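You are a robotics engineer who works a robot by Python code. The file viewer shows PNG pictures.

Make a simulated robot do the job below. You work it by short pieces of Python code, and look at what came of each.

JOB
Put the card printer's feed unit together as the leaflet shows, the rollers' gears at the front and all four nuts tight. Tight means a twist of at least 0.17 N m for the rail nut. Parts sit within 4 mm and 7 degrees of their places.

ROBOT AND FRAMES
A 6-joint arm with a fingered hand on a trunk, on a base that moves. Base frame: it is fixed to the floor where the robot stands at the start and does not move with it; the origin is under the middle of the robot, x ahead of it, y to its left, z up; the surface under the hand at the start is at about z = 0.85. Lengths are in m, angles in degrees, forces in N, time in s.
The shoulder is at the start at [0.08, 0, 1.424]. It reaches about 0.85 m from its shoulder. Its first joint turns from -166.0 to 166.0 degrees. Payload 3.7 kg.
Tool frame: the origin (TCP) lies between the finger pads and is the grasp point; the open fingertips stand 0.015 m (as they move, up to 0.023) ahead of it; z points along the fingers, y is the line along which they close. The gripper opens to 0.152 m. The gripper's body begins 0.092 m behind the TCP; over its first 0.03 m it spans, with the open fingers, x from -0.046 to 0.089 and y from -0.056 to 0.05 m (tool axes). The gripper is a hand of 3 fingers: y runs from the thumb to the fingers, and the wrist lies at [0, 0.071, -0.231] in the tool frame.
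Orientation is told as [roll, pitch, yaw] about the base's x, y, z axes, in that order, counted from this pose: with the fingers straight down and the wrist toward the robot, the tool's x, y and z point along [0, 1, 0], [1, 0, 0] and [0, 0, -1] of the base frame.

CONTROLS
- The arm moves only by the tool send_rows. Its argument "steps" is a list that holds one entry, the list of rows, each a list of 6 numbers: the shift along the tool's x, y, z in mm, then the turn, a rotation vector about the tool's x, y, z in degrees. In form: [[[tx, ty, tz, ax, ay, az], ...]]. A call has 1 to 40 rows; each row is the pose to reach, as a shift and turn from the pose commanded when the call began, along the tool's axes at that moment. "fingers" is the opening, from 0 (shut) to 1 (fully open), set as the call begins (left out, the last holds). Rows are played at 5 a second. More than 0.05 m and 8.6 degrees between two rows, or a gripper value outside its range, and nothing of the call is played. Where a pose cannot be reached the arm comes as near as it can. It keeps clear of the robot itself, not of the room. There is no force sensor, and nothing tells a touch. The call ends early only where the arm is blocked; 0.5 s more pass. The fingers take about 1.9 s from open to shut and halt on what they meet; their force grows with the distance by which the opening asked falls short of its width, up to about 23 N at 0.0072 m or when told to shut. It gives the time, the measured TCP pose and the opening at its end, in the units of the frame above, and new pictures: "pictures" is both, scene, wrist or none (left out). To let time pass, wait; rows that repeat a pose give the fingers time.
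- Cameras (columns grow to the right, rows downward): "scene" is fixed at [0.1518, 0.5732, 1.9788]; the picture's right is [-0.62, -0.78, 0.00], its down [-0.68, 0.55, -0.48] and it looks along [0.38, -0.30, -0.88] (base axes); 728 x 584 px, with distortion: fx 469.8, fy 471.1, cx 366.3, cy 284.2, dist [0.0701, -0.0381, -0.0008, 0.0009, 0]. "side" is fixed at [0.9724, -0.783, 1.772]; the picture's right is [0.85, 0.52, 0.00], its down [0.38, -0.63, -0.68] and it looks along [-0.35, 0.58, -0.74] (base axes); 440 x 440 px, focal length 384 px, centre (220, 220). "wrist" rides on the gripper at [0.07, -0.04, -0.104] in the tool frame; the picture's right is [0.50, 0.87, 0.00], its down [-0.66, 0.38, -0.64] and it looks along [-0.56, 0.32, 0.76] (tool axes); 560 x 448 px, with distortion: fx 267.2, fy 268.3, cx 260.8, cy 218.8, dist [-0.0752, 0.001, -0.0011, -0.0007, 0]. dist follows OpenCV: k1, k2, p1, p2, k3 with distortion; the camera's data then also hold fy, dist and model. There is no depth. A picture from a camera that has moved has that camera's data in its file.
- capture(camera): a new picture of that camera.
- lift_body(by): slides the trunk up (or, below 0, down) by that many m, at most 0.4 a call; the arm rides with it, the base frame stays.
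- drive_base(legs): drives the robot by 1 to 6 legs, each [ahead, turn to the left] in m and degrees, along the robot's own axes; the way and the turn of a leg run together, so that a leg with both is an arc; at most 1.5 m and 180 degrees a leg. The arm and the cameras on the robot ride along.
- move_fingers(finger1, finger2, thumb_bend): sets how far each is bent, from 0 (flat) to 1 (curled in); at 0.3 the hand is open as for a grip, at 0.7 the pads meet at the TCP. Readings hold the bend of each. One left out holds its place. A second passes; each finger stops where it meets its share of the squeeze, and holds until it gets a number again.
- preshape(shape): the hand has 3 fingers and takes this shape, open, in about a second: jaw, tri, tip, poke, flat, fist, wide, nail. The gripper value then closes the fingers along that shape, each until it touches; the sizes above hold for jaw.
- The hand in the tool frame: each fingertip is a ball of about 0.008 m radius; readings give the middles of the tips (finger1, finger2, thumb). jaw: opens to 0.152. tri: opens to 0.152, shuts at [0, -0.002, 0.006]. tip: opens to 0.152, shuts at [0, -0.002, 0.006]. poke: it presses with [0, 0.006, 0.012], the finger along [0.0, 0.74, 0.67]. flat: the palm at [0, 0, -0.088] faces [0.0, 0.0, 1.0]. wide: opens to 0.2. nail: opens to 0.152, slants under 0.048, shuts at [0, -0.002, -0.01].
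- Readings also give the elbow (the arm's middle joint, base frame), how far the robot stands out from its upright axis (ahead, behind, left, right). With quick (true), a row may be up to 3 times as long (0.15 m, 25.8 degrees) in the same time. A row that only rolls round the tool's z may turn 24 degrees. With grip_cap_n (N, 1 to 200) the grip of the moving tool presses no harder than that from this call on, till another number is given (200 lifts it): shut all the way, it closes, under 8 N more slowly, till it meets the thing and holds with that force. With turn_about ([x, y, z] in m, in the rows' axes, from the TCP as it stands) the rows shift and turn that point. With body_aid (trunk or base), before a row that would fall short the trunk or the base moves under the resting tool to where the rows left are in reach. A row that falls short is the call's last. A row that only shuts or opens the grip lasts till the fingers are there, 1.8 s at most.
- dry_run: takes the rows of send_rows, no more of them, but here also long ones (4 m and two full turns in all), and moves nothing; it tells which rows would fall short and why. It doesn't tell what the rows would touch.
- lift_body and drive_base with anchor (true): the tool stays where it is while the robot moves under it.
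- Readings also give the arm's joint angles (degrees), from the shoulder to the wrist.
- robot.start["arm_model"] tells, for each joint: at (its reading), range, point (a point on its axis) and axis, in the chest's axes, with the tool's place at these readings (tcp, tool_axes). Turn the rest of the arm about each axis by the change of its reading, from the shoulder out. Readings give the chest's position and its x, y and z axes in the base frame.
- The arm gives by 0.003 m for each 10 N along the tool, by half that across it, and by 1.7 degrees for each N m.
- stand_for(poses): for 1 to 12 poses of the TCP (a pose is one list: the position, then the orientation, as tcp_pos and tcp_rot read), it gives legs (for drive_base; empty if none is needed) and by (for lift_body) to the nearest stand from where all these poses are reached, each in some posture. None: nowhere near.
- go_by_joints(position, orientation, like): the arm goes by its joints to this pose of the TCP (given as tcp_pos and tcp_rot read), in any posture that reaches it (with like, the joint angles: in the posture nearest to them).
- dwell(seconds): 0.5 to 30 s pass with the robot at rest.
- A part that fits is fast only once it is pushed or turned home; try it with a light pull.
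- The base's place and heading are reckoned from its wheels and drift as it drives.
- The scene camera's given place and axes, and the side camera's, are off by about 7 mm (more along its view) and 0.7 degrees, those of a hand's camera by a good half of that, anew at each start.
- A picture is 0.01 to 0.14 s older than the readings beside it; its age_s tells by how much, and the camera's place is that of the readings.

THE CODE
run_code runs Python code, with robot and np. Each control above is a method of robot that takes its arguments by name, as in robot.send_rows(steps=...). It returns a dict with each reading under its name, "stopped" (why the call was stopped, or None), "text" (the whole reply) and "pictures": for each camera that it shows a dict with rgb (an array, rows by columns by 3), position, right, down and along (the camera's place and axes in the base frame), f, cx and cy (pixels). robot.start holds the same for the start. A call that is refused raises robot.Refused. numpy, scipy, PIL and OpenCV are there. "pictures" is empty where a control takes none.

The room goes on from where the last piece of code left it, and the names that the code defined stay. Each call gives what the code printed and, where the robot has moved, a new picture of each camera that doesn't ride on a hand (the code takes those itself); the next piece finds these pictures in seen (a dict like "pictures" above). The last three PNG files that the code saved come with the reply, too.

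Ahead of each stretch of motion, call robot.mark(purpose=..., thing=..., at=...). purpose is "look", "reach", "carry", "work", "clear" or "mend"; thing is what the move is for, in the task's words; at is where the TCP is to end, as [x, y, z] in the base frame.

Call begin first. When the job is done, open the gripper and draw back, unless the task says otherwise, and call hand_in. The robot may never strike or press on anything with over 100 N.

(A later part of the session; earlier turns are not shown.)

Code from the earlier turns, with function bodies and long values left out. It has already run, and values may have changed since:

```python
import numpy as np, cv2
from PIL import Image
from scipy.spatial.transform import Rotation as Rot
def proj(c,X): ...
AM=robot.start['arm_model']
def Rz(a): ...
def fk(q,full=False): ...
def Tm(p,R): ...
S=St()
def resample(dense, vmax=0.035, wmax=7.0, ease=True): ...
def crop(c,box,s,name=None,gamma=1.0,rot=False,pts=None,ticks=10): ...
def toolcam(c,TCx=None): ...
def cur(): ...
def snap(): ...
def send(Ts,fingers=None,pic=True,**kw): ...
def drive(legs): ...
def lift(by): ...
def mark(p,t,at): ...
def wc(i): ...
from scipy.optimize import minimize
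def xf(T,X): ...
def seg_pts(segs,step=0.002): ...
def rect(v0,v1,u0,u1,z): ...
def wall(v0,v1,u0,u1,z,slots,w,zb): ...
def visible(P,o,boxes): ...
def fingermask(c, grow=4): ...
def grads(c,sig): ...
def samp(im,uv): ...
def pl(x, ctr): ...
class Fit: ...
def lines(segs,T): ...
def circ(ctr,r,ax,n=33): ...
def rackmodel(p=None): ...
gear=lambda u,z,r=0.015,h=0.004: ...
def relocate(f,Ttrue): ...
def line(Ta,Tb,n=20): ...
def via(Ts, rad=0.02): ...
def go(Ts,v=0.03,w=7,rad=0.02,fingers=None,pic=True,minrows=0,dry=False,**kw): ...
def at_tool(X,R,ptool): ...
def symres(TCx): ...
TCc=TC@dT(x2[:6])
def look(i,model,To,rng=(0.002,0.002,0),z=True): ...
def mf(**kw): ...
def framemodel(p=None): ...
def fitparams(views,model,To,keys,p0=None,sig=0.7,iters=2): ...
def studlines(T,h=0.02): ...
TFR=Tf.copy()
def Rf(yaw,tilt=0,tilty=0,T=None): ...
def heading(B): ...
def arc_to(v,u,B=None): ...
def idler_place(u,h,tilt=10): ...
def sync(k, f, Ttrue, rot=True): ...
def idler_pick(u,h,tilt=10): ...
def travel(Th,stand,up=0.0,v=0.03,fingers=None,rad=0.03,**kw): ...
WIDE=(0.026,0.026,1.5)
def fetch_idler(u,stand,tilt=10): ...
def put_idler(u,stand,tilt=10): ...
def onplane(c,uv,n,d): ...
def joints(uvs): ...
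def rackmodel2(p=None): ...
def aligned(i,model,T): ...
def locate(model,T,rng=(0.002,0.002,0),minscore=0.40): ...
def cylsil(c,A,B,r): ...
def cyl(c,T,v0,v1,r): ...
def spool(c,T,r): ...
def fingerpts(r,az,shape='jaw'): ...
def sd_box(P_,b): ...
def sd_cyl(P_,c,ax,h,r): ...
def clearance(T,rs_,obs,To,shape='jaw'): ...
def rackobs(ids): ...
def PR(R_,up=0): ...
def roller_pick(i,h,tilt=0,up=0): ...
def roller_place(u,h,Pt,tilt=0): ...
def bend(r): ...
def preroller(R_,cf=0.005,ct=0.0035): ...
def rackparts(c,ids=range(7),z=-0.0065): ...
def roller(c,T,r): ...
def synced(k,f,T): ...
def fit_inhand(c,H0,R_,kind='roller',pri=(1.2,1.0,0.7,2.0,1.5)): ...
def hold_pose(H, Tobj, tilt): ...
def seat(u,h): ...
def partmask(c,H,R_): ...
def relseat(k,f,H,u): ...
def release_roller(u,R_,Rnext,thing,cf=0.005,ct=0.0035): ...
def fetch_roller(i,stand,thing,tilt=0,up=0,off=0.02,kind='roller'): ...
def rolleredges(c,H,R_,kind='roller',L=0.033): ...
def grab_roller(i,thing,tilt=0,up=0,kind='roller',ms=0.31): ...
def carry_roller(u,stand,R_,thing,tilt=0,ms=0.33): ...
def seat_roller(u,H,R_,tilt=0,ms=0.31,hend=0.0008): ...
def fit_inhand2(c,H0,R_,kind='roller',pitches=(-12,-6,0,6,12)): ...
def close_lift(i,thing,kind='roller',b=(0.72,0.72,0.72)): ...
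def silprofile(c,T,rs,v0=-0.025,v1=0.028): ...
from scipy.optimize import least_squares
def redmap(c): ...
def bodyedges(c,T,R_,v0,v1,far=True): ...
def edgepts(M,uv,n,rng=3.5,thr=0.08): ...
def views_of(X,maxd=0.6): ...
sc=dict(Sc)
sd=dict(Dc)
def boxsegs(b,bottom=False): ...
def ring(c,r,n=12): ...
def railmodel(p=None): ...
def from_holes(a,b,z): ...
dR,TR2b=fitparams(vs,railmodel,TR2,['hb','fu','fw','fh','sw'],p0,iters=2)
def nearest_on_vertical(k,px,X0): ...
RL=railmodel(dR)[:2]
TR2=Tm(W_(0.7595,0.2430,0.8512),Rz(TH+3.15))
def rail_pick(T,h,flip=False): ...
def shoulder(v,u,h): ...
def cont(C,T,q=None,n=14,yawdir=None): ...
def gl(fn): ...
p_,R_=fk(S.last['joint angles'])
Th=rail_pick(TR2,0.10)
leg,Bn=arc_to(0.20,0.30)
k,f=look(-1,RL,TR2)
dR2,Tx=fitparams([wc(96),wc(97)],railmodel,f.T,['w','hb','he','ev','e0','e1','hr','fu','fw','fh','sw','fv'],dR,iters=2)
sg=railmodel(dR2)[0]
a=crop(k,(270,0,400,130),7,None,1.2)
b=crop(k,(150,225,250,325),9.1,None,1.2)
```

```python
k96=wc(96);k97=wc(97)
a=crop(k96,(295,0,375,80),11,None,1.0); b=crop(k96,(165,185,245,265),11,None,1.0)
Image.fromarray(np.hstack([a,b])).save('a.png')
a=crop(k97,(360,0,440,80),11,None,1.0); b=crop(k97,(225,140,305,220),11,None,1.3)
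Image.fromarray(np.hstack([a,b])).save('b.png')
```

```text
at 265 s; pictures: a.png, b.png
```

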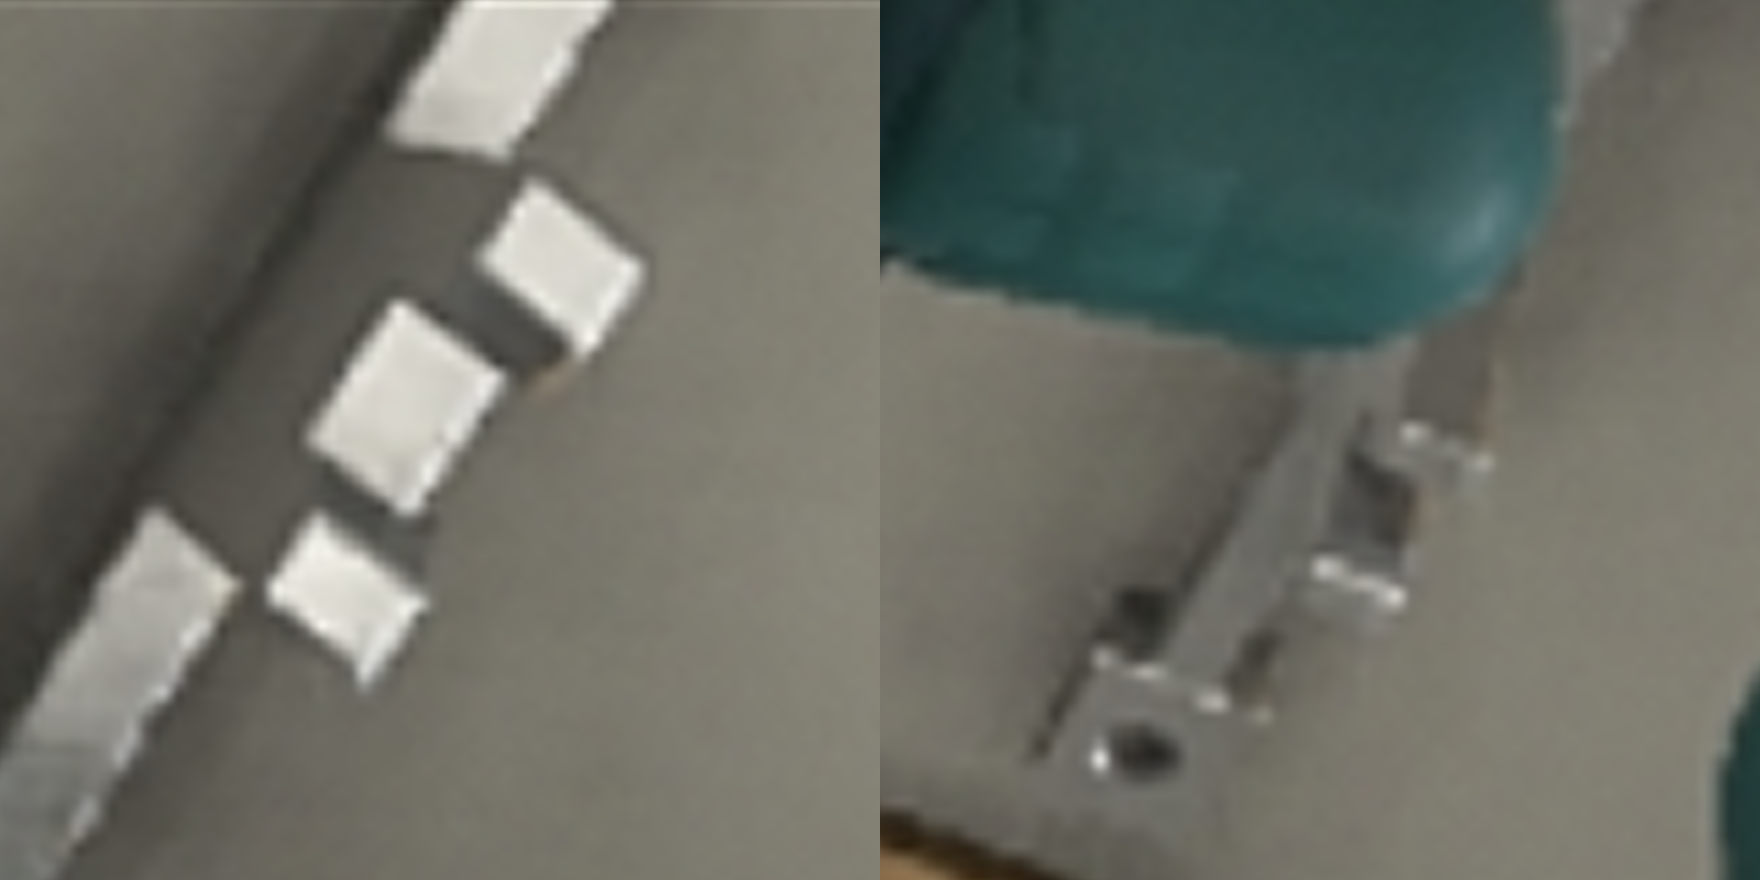

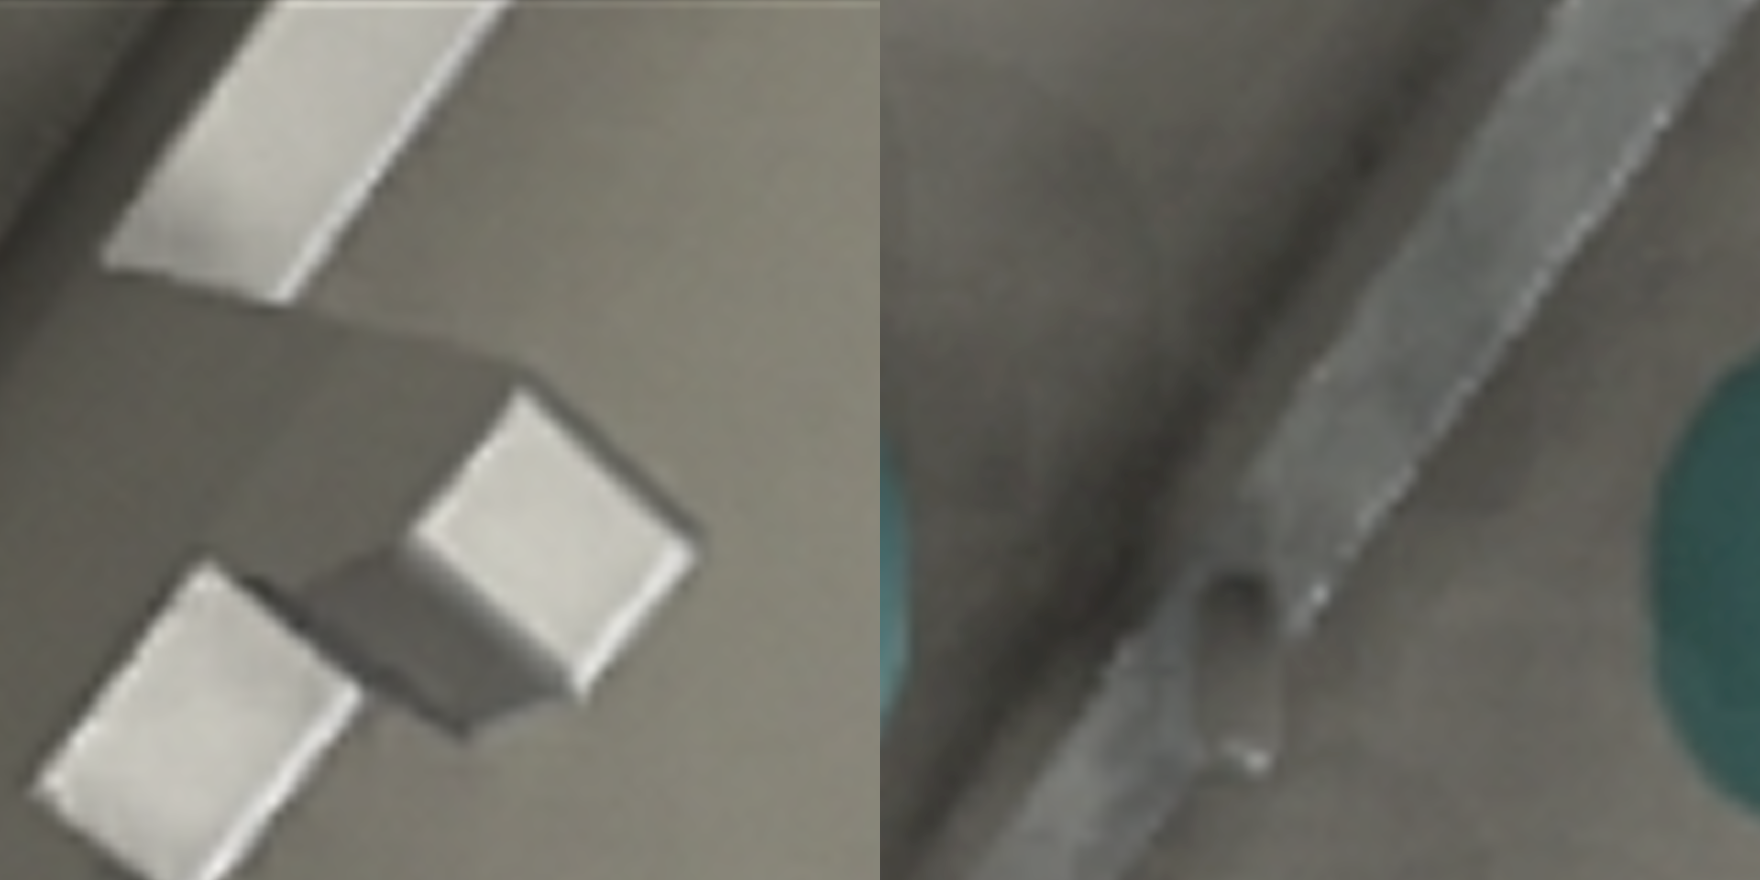

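```python
def rp(name,d):
    t,su,sv,*r=name
    if t=='top': return np.array([sv*d['w'],su*(d['fu']+{'o':d['fw'],'os':d['sw'],'is':-d['sw'],'i':-d['fw']}[r[0]]),d['fh']])
    if t=='floor': return np.array([sv*d['w'],su*(d['fu']+r[0]*d['s2']),d['fz']])
    if t=='root': return np.array([sv*d['w'],su*(d['fu']+r[0]*d['fw']),d['hb']])
    if t=='hole': return np.array([0,su*0.145,d['he']])
    if t=='pin': return np.array([0,0,d['ph']])
P=lambda x,y,x0,y0,s,off=0:(x0+(x-off)/s,y0+y/s)
obs=[]
for nm,xy in [(('top',-1,1,'i'),(625,686)),(('top',-1,-1,'i'),(726,773)),(('top',-1,-1,'is'),(795,692)),(('top',-1,1,'is'),(687,605)),(('floor',-1,1,1),(762,357)),(('floor',-1,-1,1),(862,440)),(('floor',-1,-1,-1),(752,582)),(('floor',-1,1,-1),(652,500)),(('root',-1,1,-1),(446,519)),(('root',-1,1,1),(695,165))]: obs.append((97,nm,P(*xy,270,0,7)))
for nm,xy in [(('top',-1,1,'o'),(521,385)),(('top',-1,-1,'o'),(696,552)),(('top',-1,-1,'os'),(582,698)),(('top',-1,1,'os'),(412,533))]: obs.append((97,nm,P(*xy,360,0,11)))
for nm,xy in [(('hole',1,0),(1110,836)),(('root',1,1,-1),(1408,347)),(('root',1,-1,-1),(1484,378))]: obs.append((97,nm,P(*xy,150,225,9.1,910)))
obs.append((97,('pin',0,0),P(1238,765,225,140,11,880)))
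for nm,xy in [(('top',-1,1,'i'),(265,594)),(('top',-1,-1,'i'),(367,688)),(('top',-1,-1,'is'),(429,602)),(('top',-1,1,'is'),(321,511)),(('floor',-1,1,1),(398,297)),(('floor',-1,-1,1),(505,376)),(('floor',-1,-1,-1),(409,518)),(('floor',-1,1,-1),(306,439)),(('root',-1,1,-1),(152,507)),(('root',-1,1,1),(384,139)),(('top',-1,1,'o'),(533,177)),(('top',-1,-1,'o'),(646,269)),(('top',-1,-1,'os'),(586,357)),(('top',-1,1,'os'),(475,265))]: obs.append((96,nm,P(*xy,295,0,11)))
obs.append((96,('hole',1,0),P(1143,752,165,185,11,880)))
# view 87 (from the other side)
for nm,xy in [(('top',1,1,'o'),(363,203)),(('top',1,-1,'o'),(290,283)),(('top',1,1,'i'),(485,345)),(('top',1,-1,'i'),(420,412)),(('root',1,1,1),(55,70)),(('root',1,-1,1),(0,135)),(('pin',0,0),(580,658))]: obs.append((87,nm,P(*xy,470,45,10)))
obs.append((87,('hole',1,0),P(163,44,390,0,5)))
keys=['w','hb','he','fu','fw','sw','s2','fz','fh','ph']; d0=dict(w=0.003,hb=0.008,he=0.008,fu=0.074,fw=0.0097,sw=0.0054,s2=0.004,fz=0.03,fh=0.041,ph=0.02)
Kc={j:wc(j) for j in (96,97,87)}
def res_(y):
    d={k_:d0[k_]+y[i_]*1e-3 for i_,k_ in enumerate(keys)}; out=[]; o=len(keys)
    Tb=TR2@Tm(y[o:o+3]*1e-3,Rz(y[o+3]))
    for j,nm,uv in obs:
        jj=[96,97,87].index(j); z=y[o+4+6*jj:o+10+6*jj]
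        X=xf(Tb,rp(nm,d)); cp=np.array(Kc[j]['position']); X=cp+Rot.from_rotvec(np.radians(z[3:])).apply(X-cp)+z[:3]*1e-3
        out+=list((proj(Kc[j],X)-uv)/0.35)
    for jj,sg_ in enumerate((0.7,0.7,1.5)): out+=list(y[o+4+6*jj:o+7+6*jj]/sg_)+list(y[o+7+6*jj:o+10+6*jj]/0.12)
    out+=[y[o+2]/0.7,(y[1]-y[2])/1.5,y[2]/0.5]
    return np.array(out)
r=least_squares(res_,np.zeros(len(keys)+22),loss='soft_l1'); y=r.x
print({k_:round(d0[k_]*1e3+y[i_],2) for i_,k_ in enumerate(keys)},np.round(y[len(keys):],2),np.sqrt(np.mean(r.fun**2)))
print(np.round(r.fun[:2*len(obs)].reshape(-1,2)*0.35,1).tolist())
```

```text
{'w': np.float64(3.15), 'hb': np.float64(9.01), 'he': np.float64(8.28), 'fu': np.float64(74.46), 'fw': np.float64(9.7), 'sw': np.float64(5.69), 's2': np.float64(3.47), 'fz': np.float64(31.19), 'fh': np.float64(41.08), 'ph': np.float64(20.75)} [ 0.54  0.51  0.64 -0.16 -0.15 -0.1   0.53  0.02  0.01  0.02  0.32  0.34  0.1   0.02 -0.03  0.01 -0.77 -1.27 -0.24  0.03 -0.01 -0.09] 1.023161323260972
[[-0.8, 0.8], [0.3, -0.2], [-0.0, -0.3], [-0.1, 0.1], [-0.3, -0.2], [0.1, 0.3], [0.1, -0.0], [-0.2, 0.3], [1.1, -0.4], [-0.2, 0.9], [0.7, 0.0], [0.5, -0.4], [-0.1, -0.4], [-0.4, 0.7], [-0.1, -0.0], [-0.4, 0.2], [0.1, -0.1], [0.3, -0.2], [-0.3, 0.4], [0.3, -0.9], [-0.3, -0.5], [-0.5, 0.4], [-0.1, 0.0], [-0.2, 0.3], [0.1, 0.1], [-0.0, 0.2], [0.8, -0.5], [-0.2, 0.5], [0.2, -0.1], [0.1, -0.2], [0.1, -0.2], [0.1, 0.1], [-0.0, -0.1], [0.1, -0.2], [0.3, -0.2], [-0.0, -0.3], [-0.3, 0.5], [-0.0, 0.0], [-0.6, 1.0], [1.0, -0.1], [0.0, -0.0]]
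at 265 s; pictures: none, as the robot has not moved
```

```python
dR.update(w=0.0031,hb=0.0085,he=0.0083,fu=0.0745,fw=0.0097,sw=0.0057,s2=0.0035,fz=0.031,fh=0.041,ph=0.0207,ev=0.008,hr=0.0035)
def railtop(p=None):
    d=dict(dR); d.update(p or {}); w=d['w']; segs=[]; boxes=[(-w,w,-d['e0'],d['e0'],0,d['hb'])]
    a,b=d['fu']-d['fw'],d['fu']+d['fw']
    for v in (-w,w):
        segs+=[((v,u0,d['hb']),(v,u1,d['hb'])) for u0,u1 in [(-d['e0'],-b),(-a,a),(b,d['e0'])]]
    for s in (-1,1):
        u0,u1=sorted([s*d['e0'],s*d['e1']]); boxes.append((-d['ev'],d['ev'],u0,u1,0,d['he'])); segs+=rect(-d['ev'],d['ev'],u0,u1,d['he'])+ring((0,s*0.145,d['he']),d['hr'])
        segs+=rect(-w,w,s*d['fu']-d['s2'],s*d['fu']+d['s2'],d['fz']); boxes.append((-w,w,s*d['fu']-d['fw'],s*d['fu']+d['fw'],d['hb'],d['fz']))
        for t in (-1,1):
            u0,u1=sorted([s*d['fu']+t*d['sw'],s*d['fu']+t*d['fw']]); boxes.append((-w,w,u0,u1,d['fz'],d['fh'])); segs+=rect(-w,w,u0,u1,d['fh'])
    return segs,boxes,d
RL=railtop()[:2]
TR2=TR2@Tm([0.0005,0.0005,0.0005],Rz(-0.16))
k,f=look(96,RL,TR2); k,f=look(97,RL,TR2); sync(k,f,TR2)
go([rail_pick(TR2,0.0052)],v=0.006)
k,f=look(-1,RL,TR2); print(S.last['fingertips']); print('tips rel rail',np.round(xf(np.linalg.inv(f.T)@k['Tw'],k['tips'])*1e3,1).tolist())
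crop(k,(120,0,460,360),3,'a.png',1.3,pts=lines(RL[0],f.T));
```

```text
fit 0.542 median 0.222 dv,du mm [-0.  0.] yaw 0.05 dz [0.8] n [171]
fit 0.479 median 0.2 dv,du mm [0.7 0.4] yaw -0.02 dz [0.4] n [236]
base [0.1986 0.3004 0.    ] 86.16 object seen higher by mm 0.4
sync shift mm [ 0.5 -0.  -0.1] [ 0.21 -0.12  0.26]
ik worst 0.0000 min [102.  39.  53.  15. -59. 156.] max [102.  39.  58.  15. -55. 157.] end [102.  39.  53.  15. -55. 156.]
t 266.8 stop None open 0.0358 bend [0.66, 0.66, 0.52] q [102.2, 38.6, 0.0, 54.1, 14.5, -55.0, 156.6] trunk [-0.707, 0.133]
pic 98 cmd [0.759  0.2435 0.8469] [   0.      0.   -177.01] | cam [-0.4, 0.6, 2.1] [-0.14, 0.15, -0.24] fk [-0.1, 0.1, 1.8] [-0.13, 0.33, -0.03] tcp [-0.0, 0.8, 1.3]
fit 0.48 median 0.171 dv,du mm [0.2 0.4] yaw -0.11 dz [0.9] n [207]
[[0.0233, 0.012, -0.0107], [-0.0221, 0.0134, -0.0102], [-0.0005, -0.0269, -0.0105]]
tips rel rail [[-13.4, -23.7, 6.4], [-14.8, 21.7, 5.7], [25.5, 0.0, 6.2]]
at 267 s; pictures: scene, side, a.png
```

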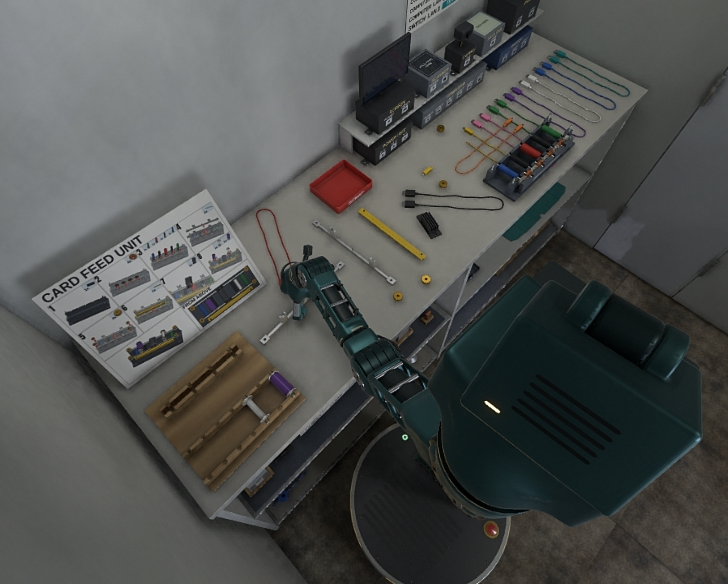

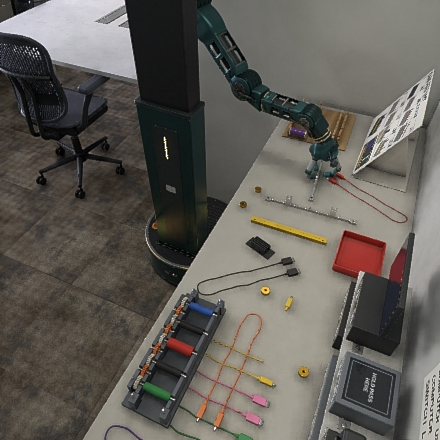

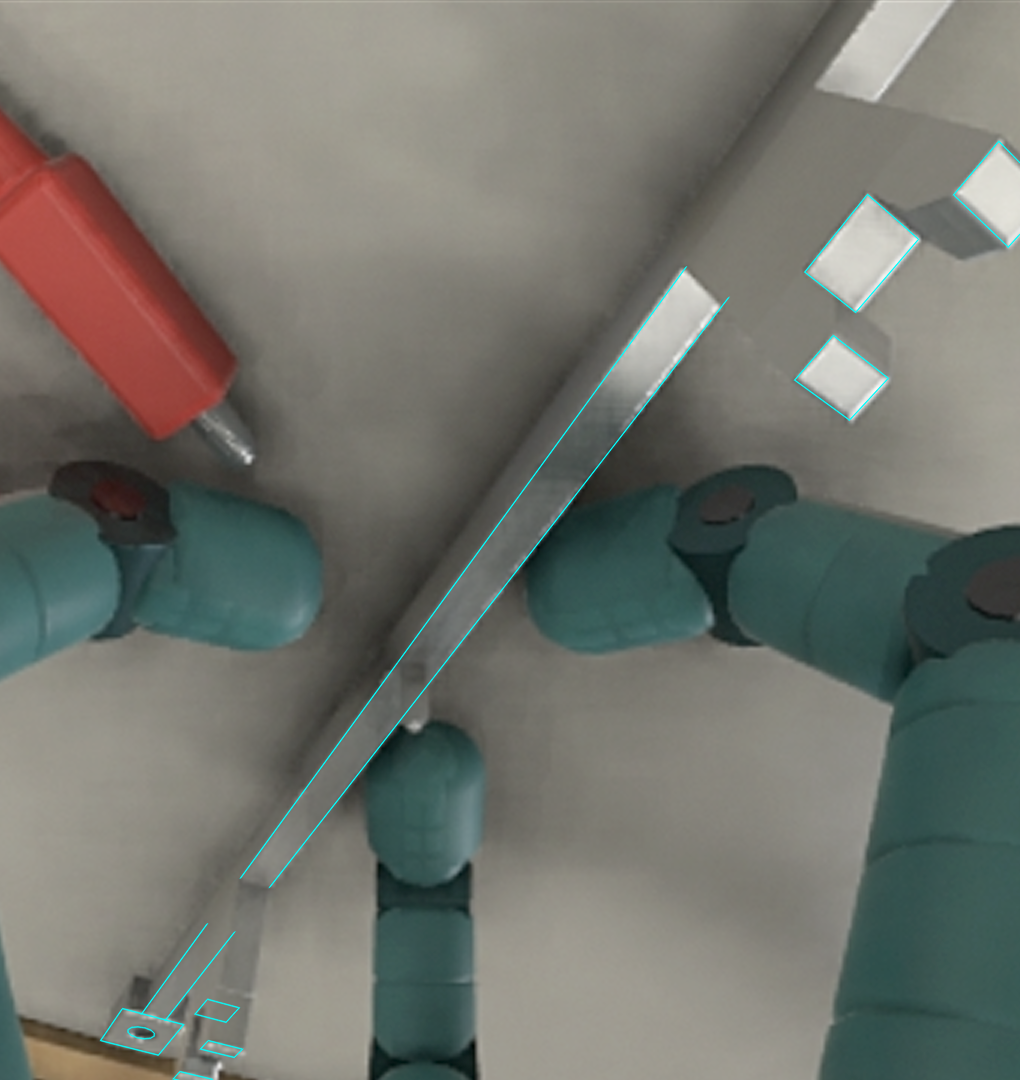

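```python
send([cur()],fingers=0,grip_cap_n=6); print(S.last['fingertips'])
k,f=look(-1,RL,TR2,(0.004,0.002,0.75)); print('tips rel rail',np.round(xf(np.linalg.inv(f.T)@k['Tw'],k['tips'])*1e3,1).tolist())
crop(k,(120,0,490,380),3,'a.png',1.3,pts=lines(RL[0],f.T));
```

```text
t 267.5 stop None open 0.0251 bend [0.7, 0.7, 0.56] q [102.2, 38.6, 0.0, 54.0, 14.5, -54.9, 156.6] trunk [-0.707, 0.133]
pic 99 cmd [0.759  0.2435 0.8469] [   0.      0.   -177.01] | cam [-0.2, 0.5, 2.0] [-0.15, 0.15, -0.24] fk [-0.1, 0.1, 1.4] [-0.13, 0.33, -0.06] tcp [0.2, 0.8, 1.2]
[[0.0176, 0.0097, -0.01], [-0.0169, 0.0102, -0.0105], [0.0, -0.0204, -0.0099]]
fit 0.474 median 0.175 dv,du mm [1.5 0.2] yaw -0.12 dz [0.9] n [176]
tips rel rail [[-12.4, -17.8, 5.5], [-12.9, 16.7, 5.8], [17.7, -0.2, 5.4]]
at 268 s; pictures: scene, side, a.png
```

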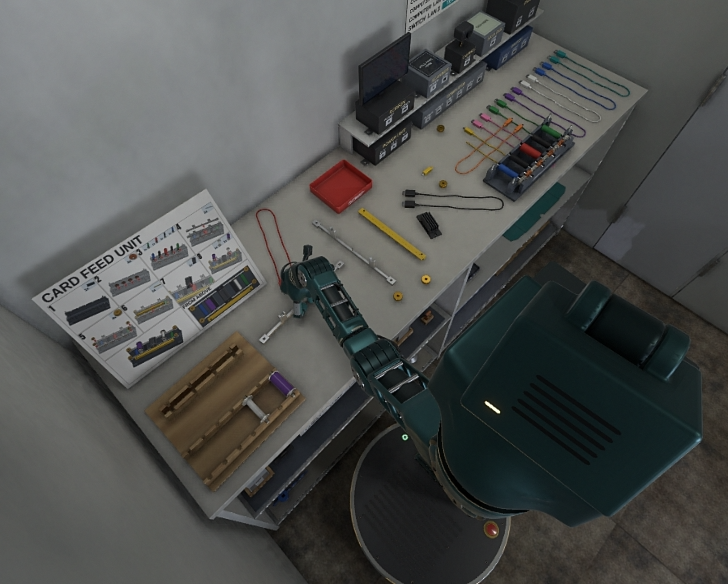

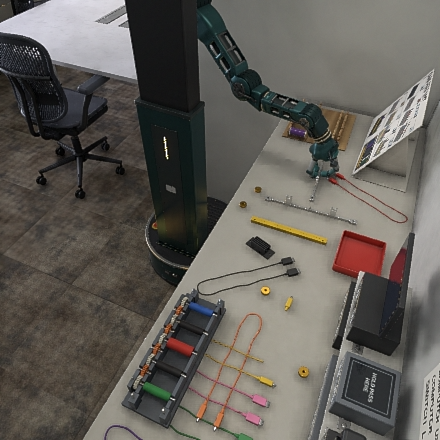

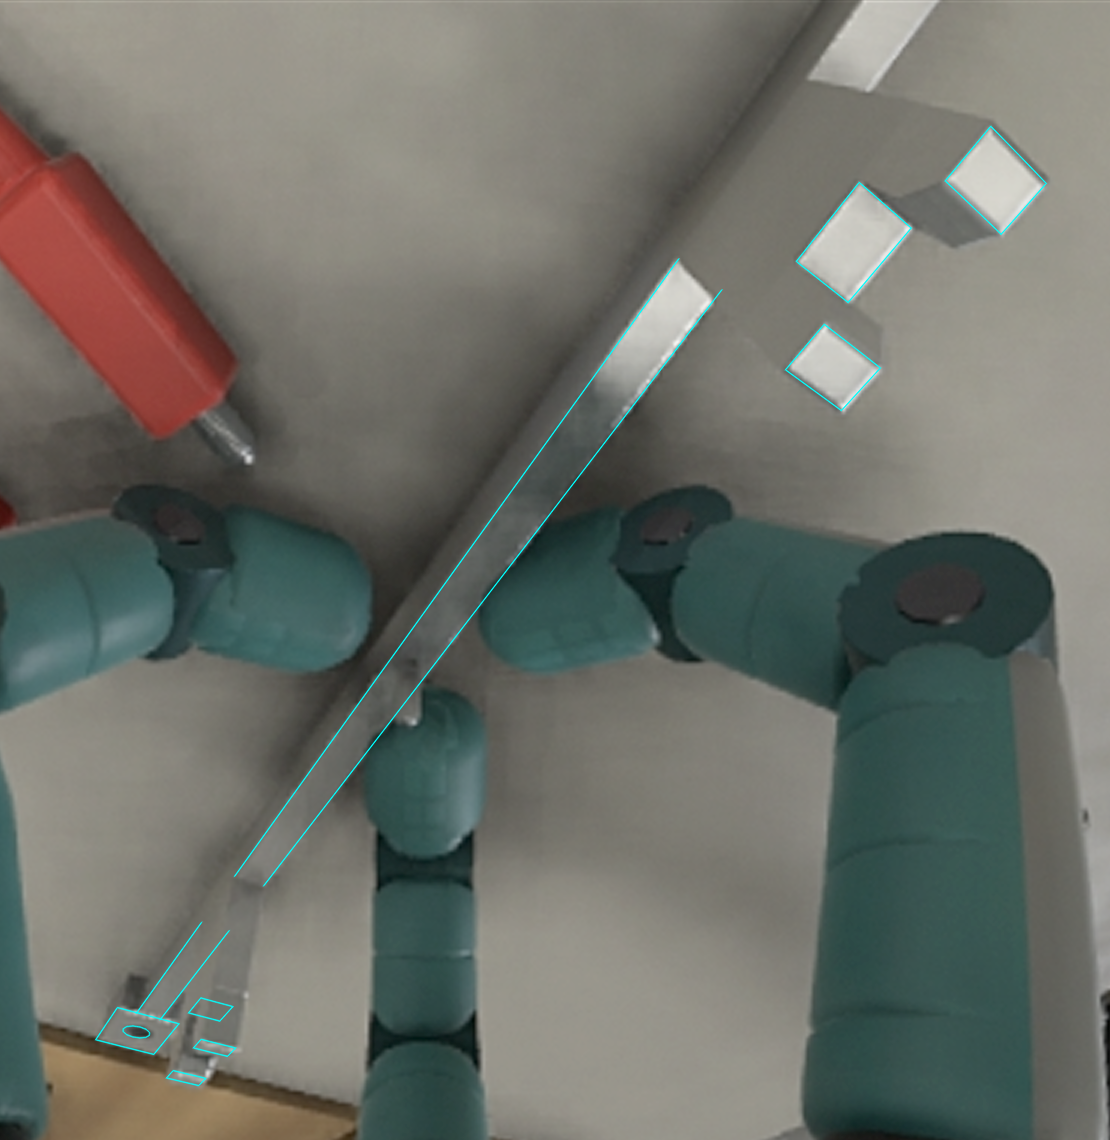

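```python
def refresh():
    res=robot.capture(camera='wrist')
    if 'fingertips' in res: S.last={**S.last,**{k_:v_ for k_,v_ in res.items() if k_ not in('pictures',)}}
    return res
res=refresh(); print(res['text']); snap()
k,f=look(-1,RL,TR2,(0.004,0.002,0.75)); print('tips rel rail',np.round(xf(np.linalg.inv(f.T)@k['Tw'],k['tips'])*1e3,1).tolist())
crop(k,(120,0,490,380),3,'a.png',1.3,pts=lines(RL[0],f.T));
```

```text
taken
pic 100 cmd [0.759  0.2435 0.8469] [   0.      0.   -177.01] | cam [-0.2, 0.5, 2.1] [-0.15, 0.15, -0.24] fk [-0.1, 0.1, 1.4] [-0.13, 0.33, -0.06] tcp [0.2, 0.8, 1.2]
fit 0.468 median 0.182 dv,du mm [3.  0.1] yaw -0.2 dz [0.7] n [173]
tips rel rail [[-13.9, -17.7, 5.8], [-14.4, 16.8, 6.1], [16.2, -0.1, 5.6]]
at 268 s; pictures: a.png
```

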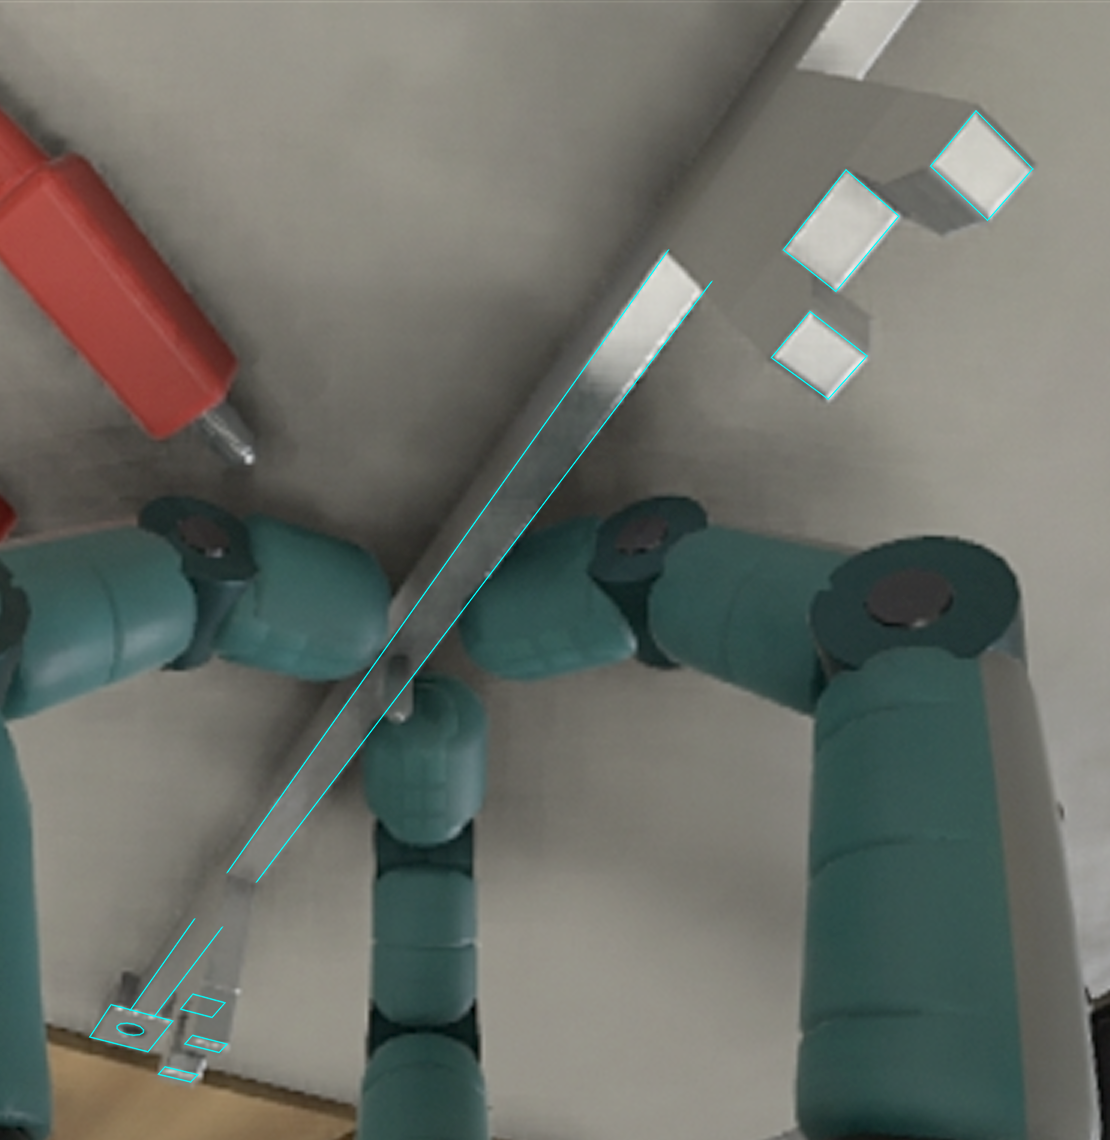

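```python
Tn=cur(); Tu=Tn.copy(); Tu[2,3]+=0.035
mark('carry','rail',Tu[:3,3])
send([Tn,Tn,Tn]+resample(via([Tu]),0.007),grip_cap_n=14); print(S.last['fingertips'])
def fit6(c,model,H0,pri=(3,2,3,3,6,3),sigs=(2.5,1.3,0.7),grid=None,verbose=True):
    # 6-dof edge fit of a held part in the tool frame; pri: mm, mm, mm, deg about x, y, z of the part
    kt=toolcam(c,TCc); F=Fit([kt],model[0],model[1],H0); y=np.zeros(6); sc=np.array([1,1,1,0.4,1.5,0.4])
    Mx=lambda y:Tm(y[:3]*1e-3,Rot.from_rotvec(np.radians(y[3:])).as_matrix())
    starts=[y] if grid is None else [np.array(g_,float) for g_ in grid]; best=None
    for y in starts:
        for sig in sigs:
            ob=lambda z:-F.score(Mx(z*sc),sig)+0.003*np.sum((z*sc/np.array(pri))**2)
            r=minimize(ob,y/sc,method='Nelder-Mead',options=dict(initial_simplex=np.vstack([y/sc,y/sc+0.8*np.eye(6)]),xatol=0.01,fatol=1e-7,maxiter=3000)); y=r.x*sc
        if best is None or r.fun<best[0]: best=(r.fun,y)
    y=best[1]
    if verbose: print('in hand: mm',np.round(y[:3],2),'deg',np.round(y[3:],2),'score',round(F.score(Mx(y),0.7),3))
    return H0@Mx(y)
Hr0=np.linalg.inv(k['Tw'])@f.T
Hr=fit6(S.W[-1],RL,Hr0); kt=toolcam(S.W[-1],TCc)
crop(kt,(120,0,490,380),3,'a.png',1.3,pts=lines(RL[0],Hr)); print(np.round(xf(np.linalg.inv(Hr),kt['tips'])*1e3,1).tolist())
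```

```text
t 270.4 stop None open 0.0075 bend [0.75, 0.75, 0.59] q [102.2, 38.4, 0.0, 61.7, 13.4, -62.3, 158.8] trunk [-0.707, 0.133]
pic 101 cmd [0.759  0.2435 0.8819] [   0.      0.   -177.01] | cam [-0.2, -0.2, 0.7] [-0.01, 0.21, -0.13] fk [0.2, 0.7, -0.1] [-0.01, 0.25, -0.09] tcp [0.3, -0.5, -0.3]
[[0.0074, 0.0043, -0.0119], [-0.006, 0.0044, -0.0113], [0.0004, -0.0147, -0.0102]]
in hand: mm [ 2.52 -0.86 -0.32] deg [-0.14 -8.18 -0.56] score 0.484
[[-9.7, -6.8, 9.4], [-10.1, 6.6, 8.8], [8.8, 0.4, 5.1]]
at 270 s; pictures: scene, side, a.png
```

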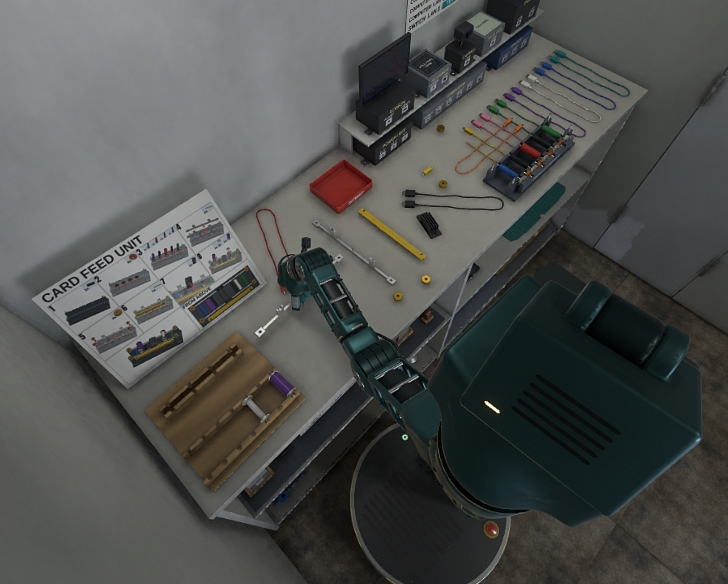

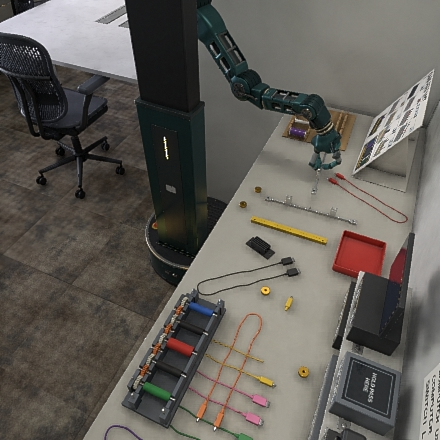

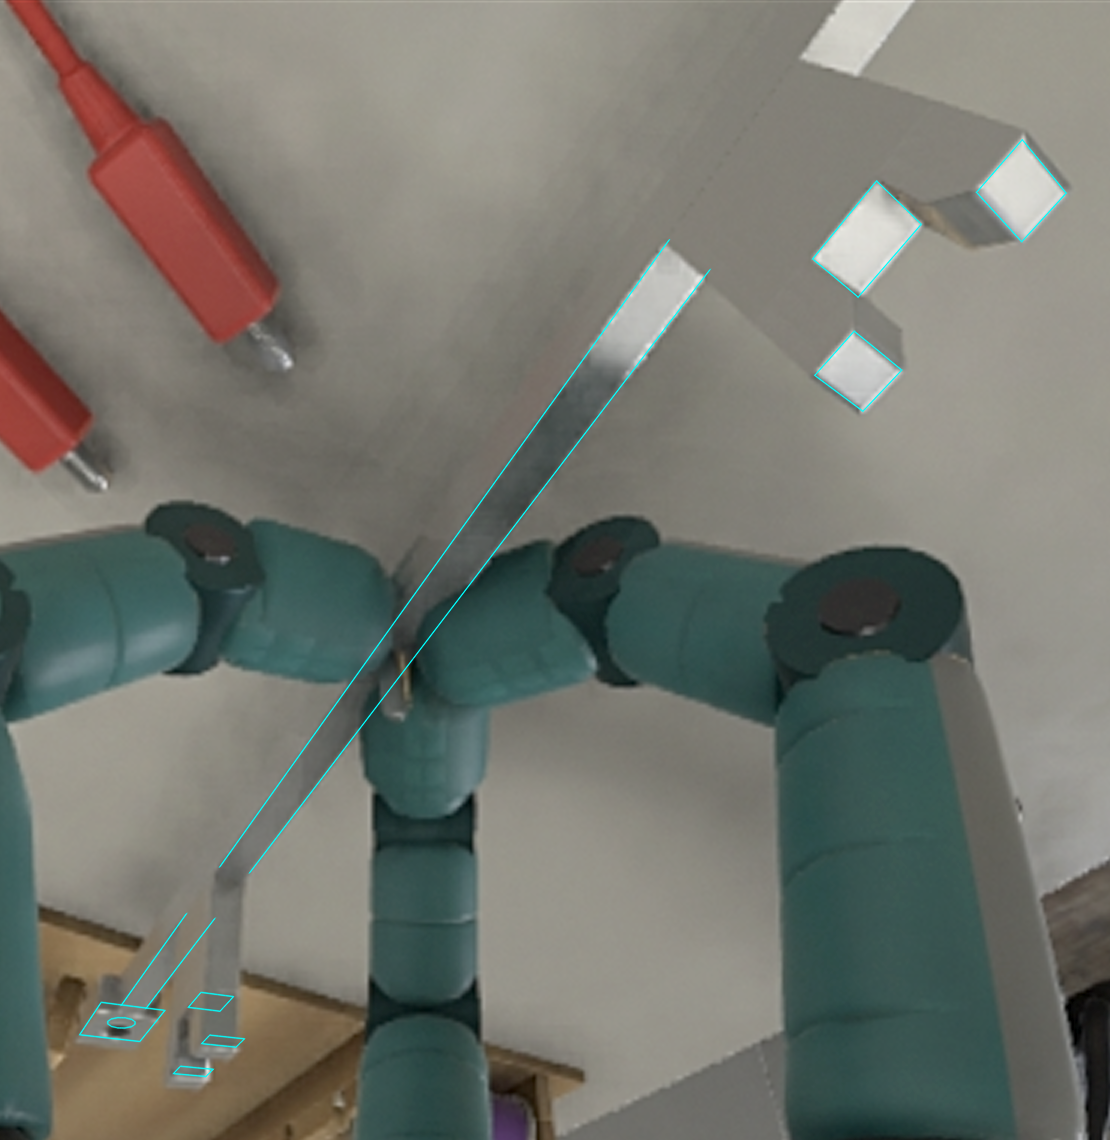

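```python
snap(); kt=toolcam(S.W[-1],TCc); Hr=fit6(S.W[-1],RL,Hr)
a=crop(kt,(215,160,305,250),10,None,1.3); b=crop(toolcam(S.W[98],TCc),(215,170,305,260),10,None,1.3)
Image.fromarray(np.hstack([a,b])).save('a.png')
a=crop(kt,(135,280,225,370),10,None,1.3); b=crop(kt,(135,280,225,370),10,None,1.3,pts=lines(RL[0],Hr))
Image.fromarray(np.hstack([a,b])).save('b.png')
c1=robot.capture(camera='side')['pictures']['side']; sd['rgb']=c1['rgb']; c2=robot.capture(camera='scene')['pictures']['scene']; sc['rgb']=c2['rgb']
Tw=wc(-1)['Tw']@Hr
Image.fromarray(np.hstack([crop(sc,(245,240,355,350),8,None,1.2,pts=lines(RL[0],Tw)),crop(sd,(270,110,380,220),8,None,1.2)])).save('c.png')
```

```text
pic 102 cmd [0.759  0.2435 0.8819] [   0.      0.   -177.01] | cam [-0.2, -0.2, 0.7] [-0.01, 0.21, -0.13] fk [0.2, 0.7, -0.1] [-0.01, 0.25, -0.09] tcp [0.3, -0.5, -0.3]
in hand: mm [0.52 0.38 0.9 ] deg [ 0.61  0.12 -0.39] score 0.477
at 270 s; pictures: a.png, b.png, c.png
```

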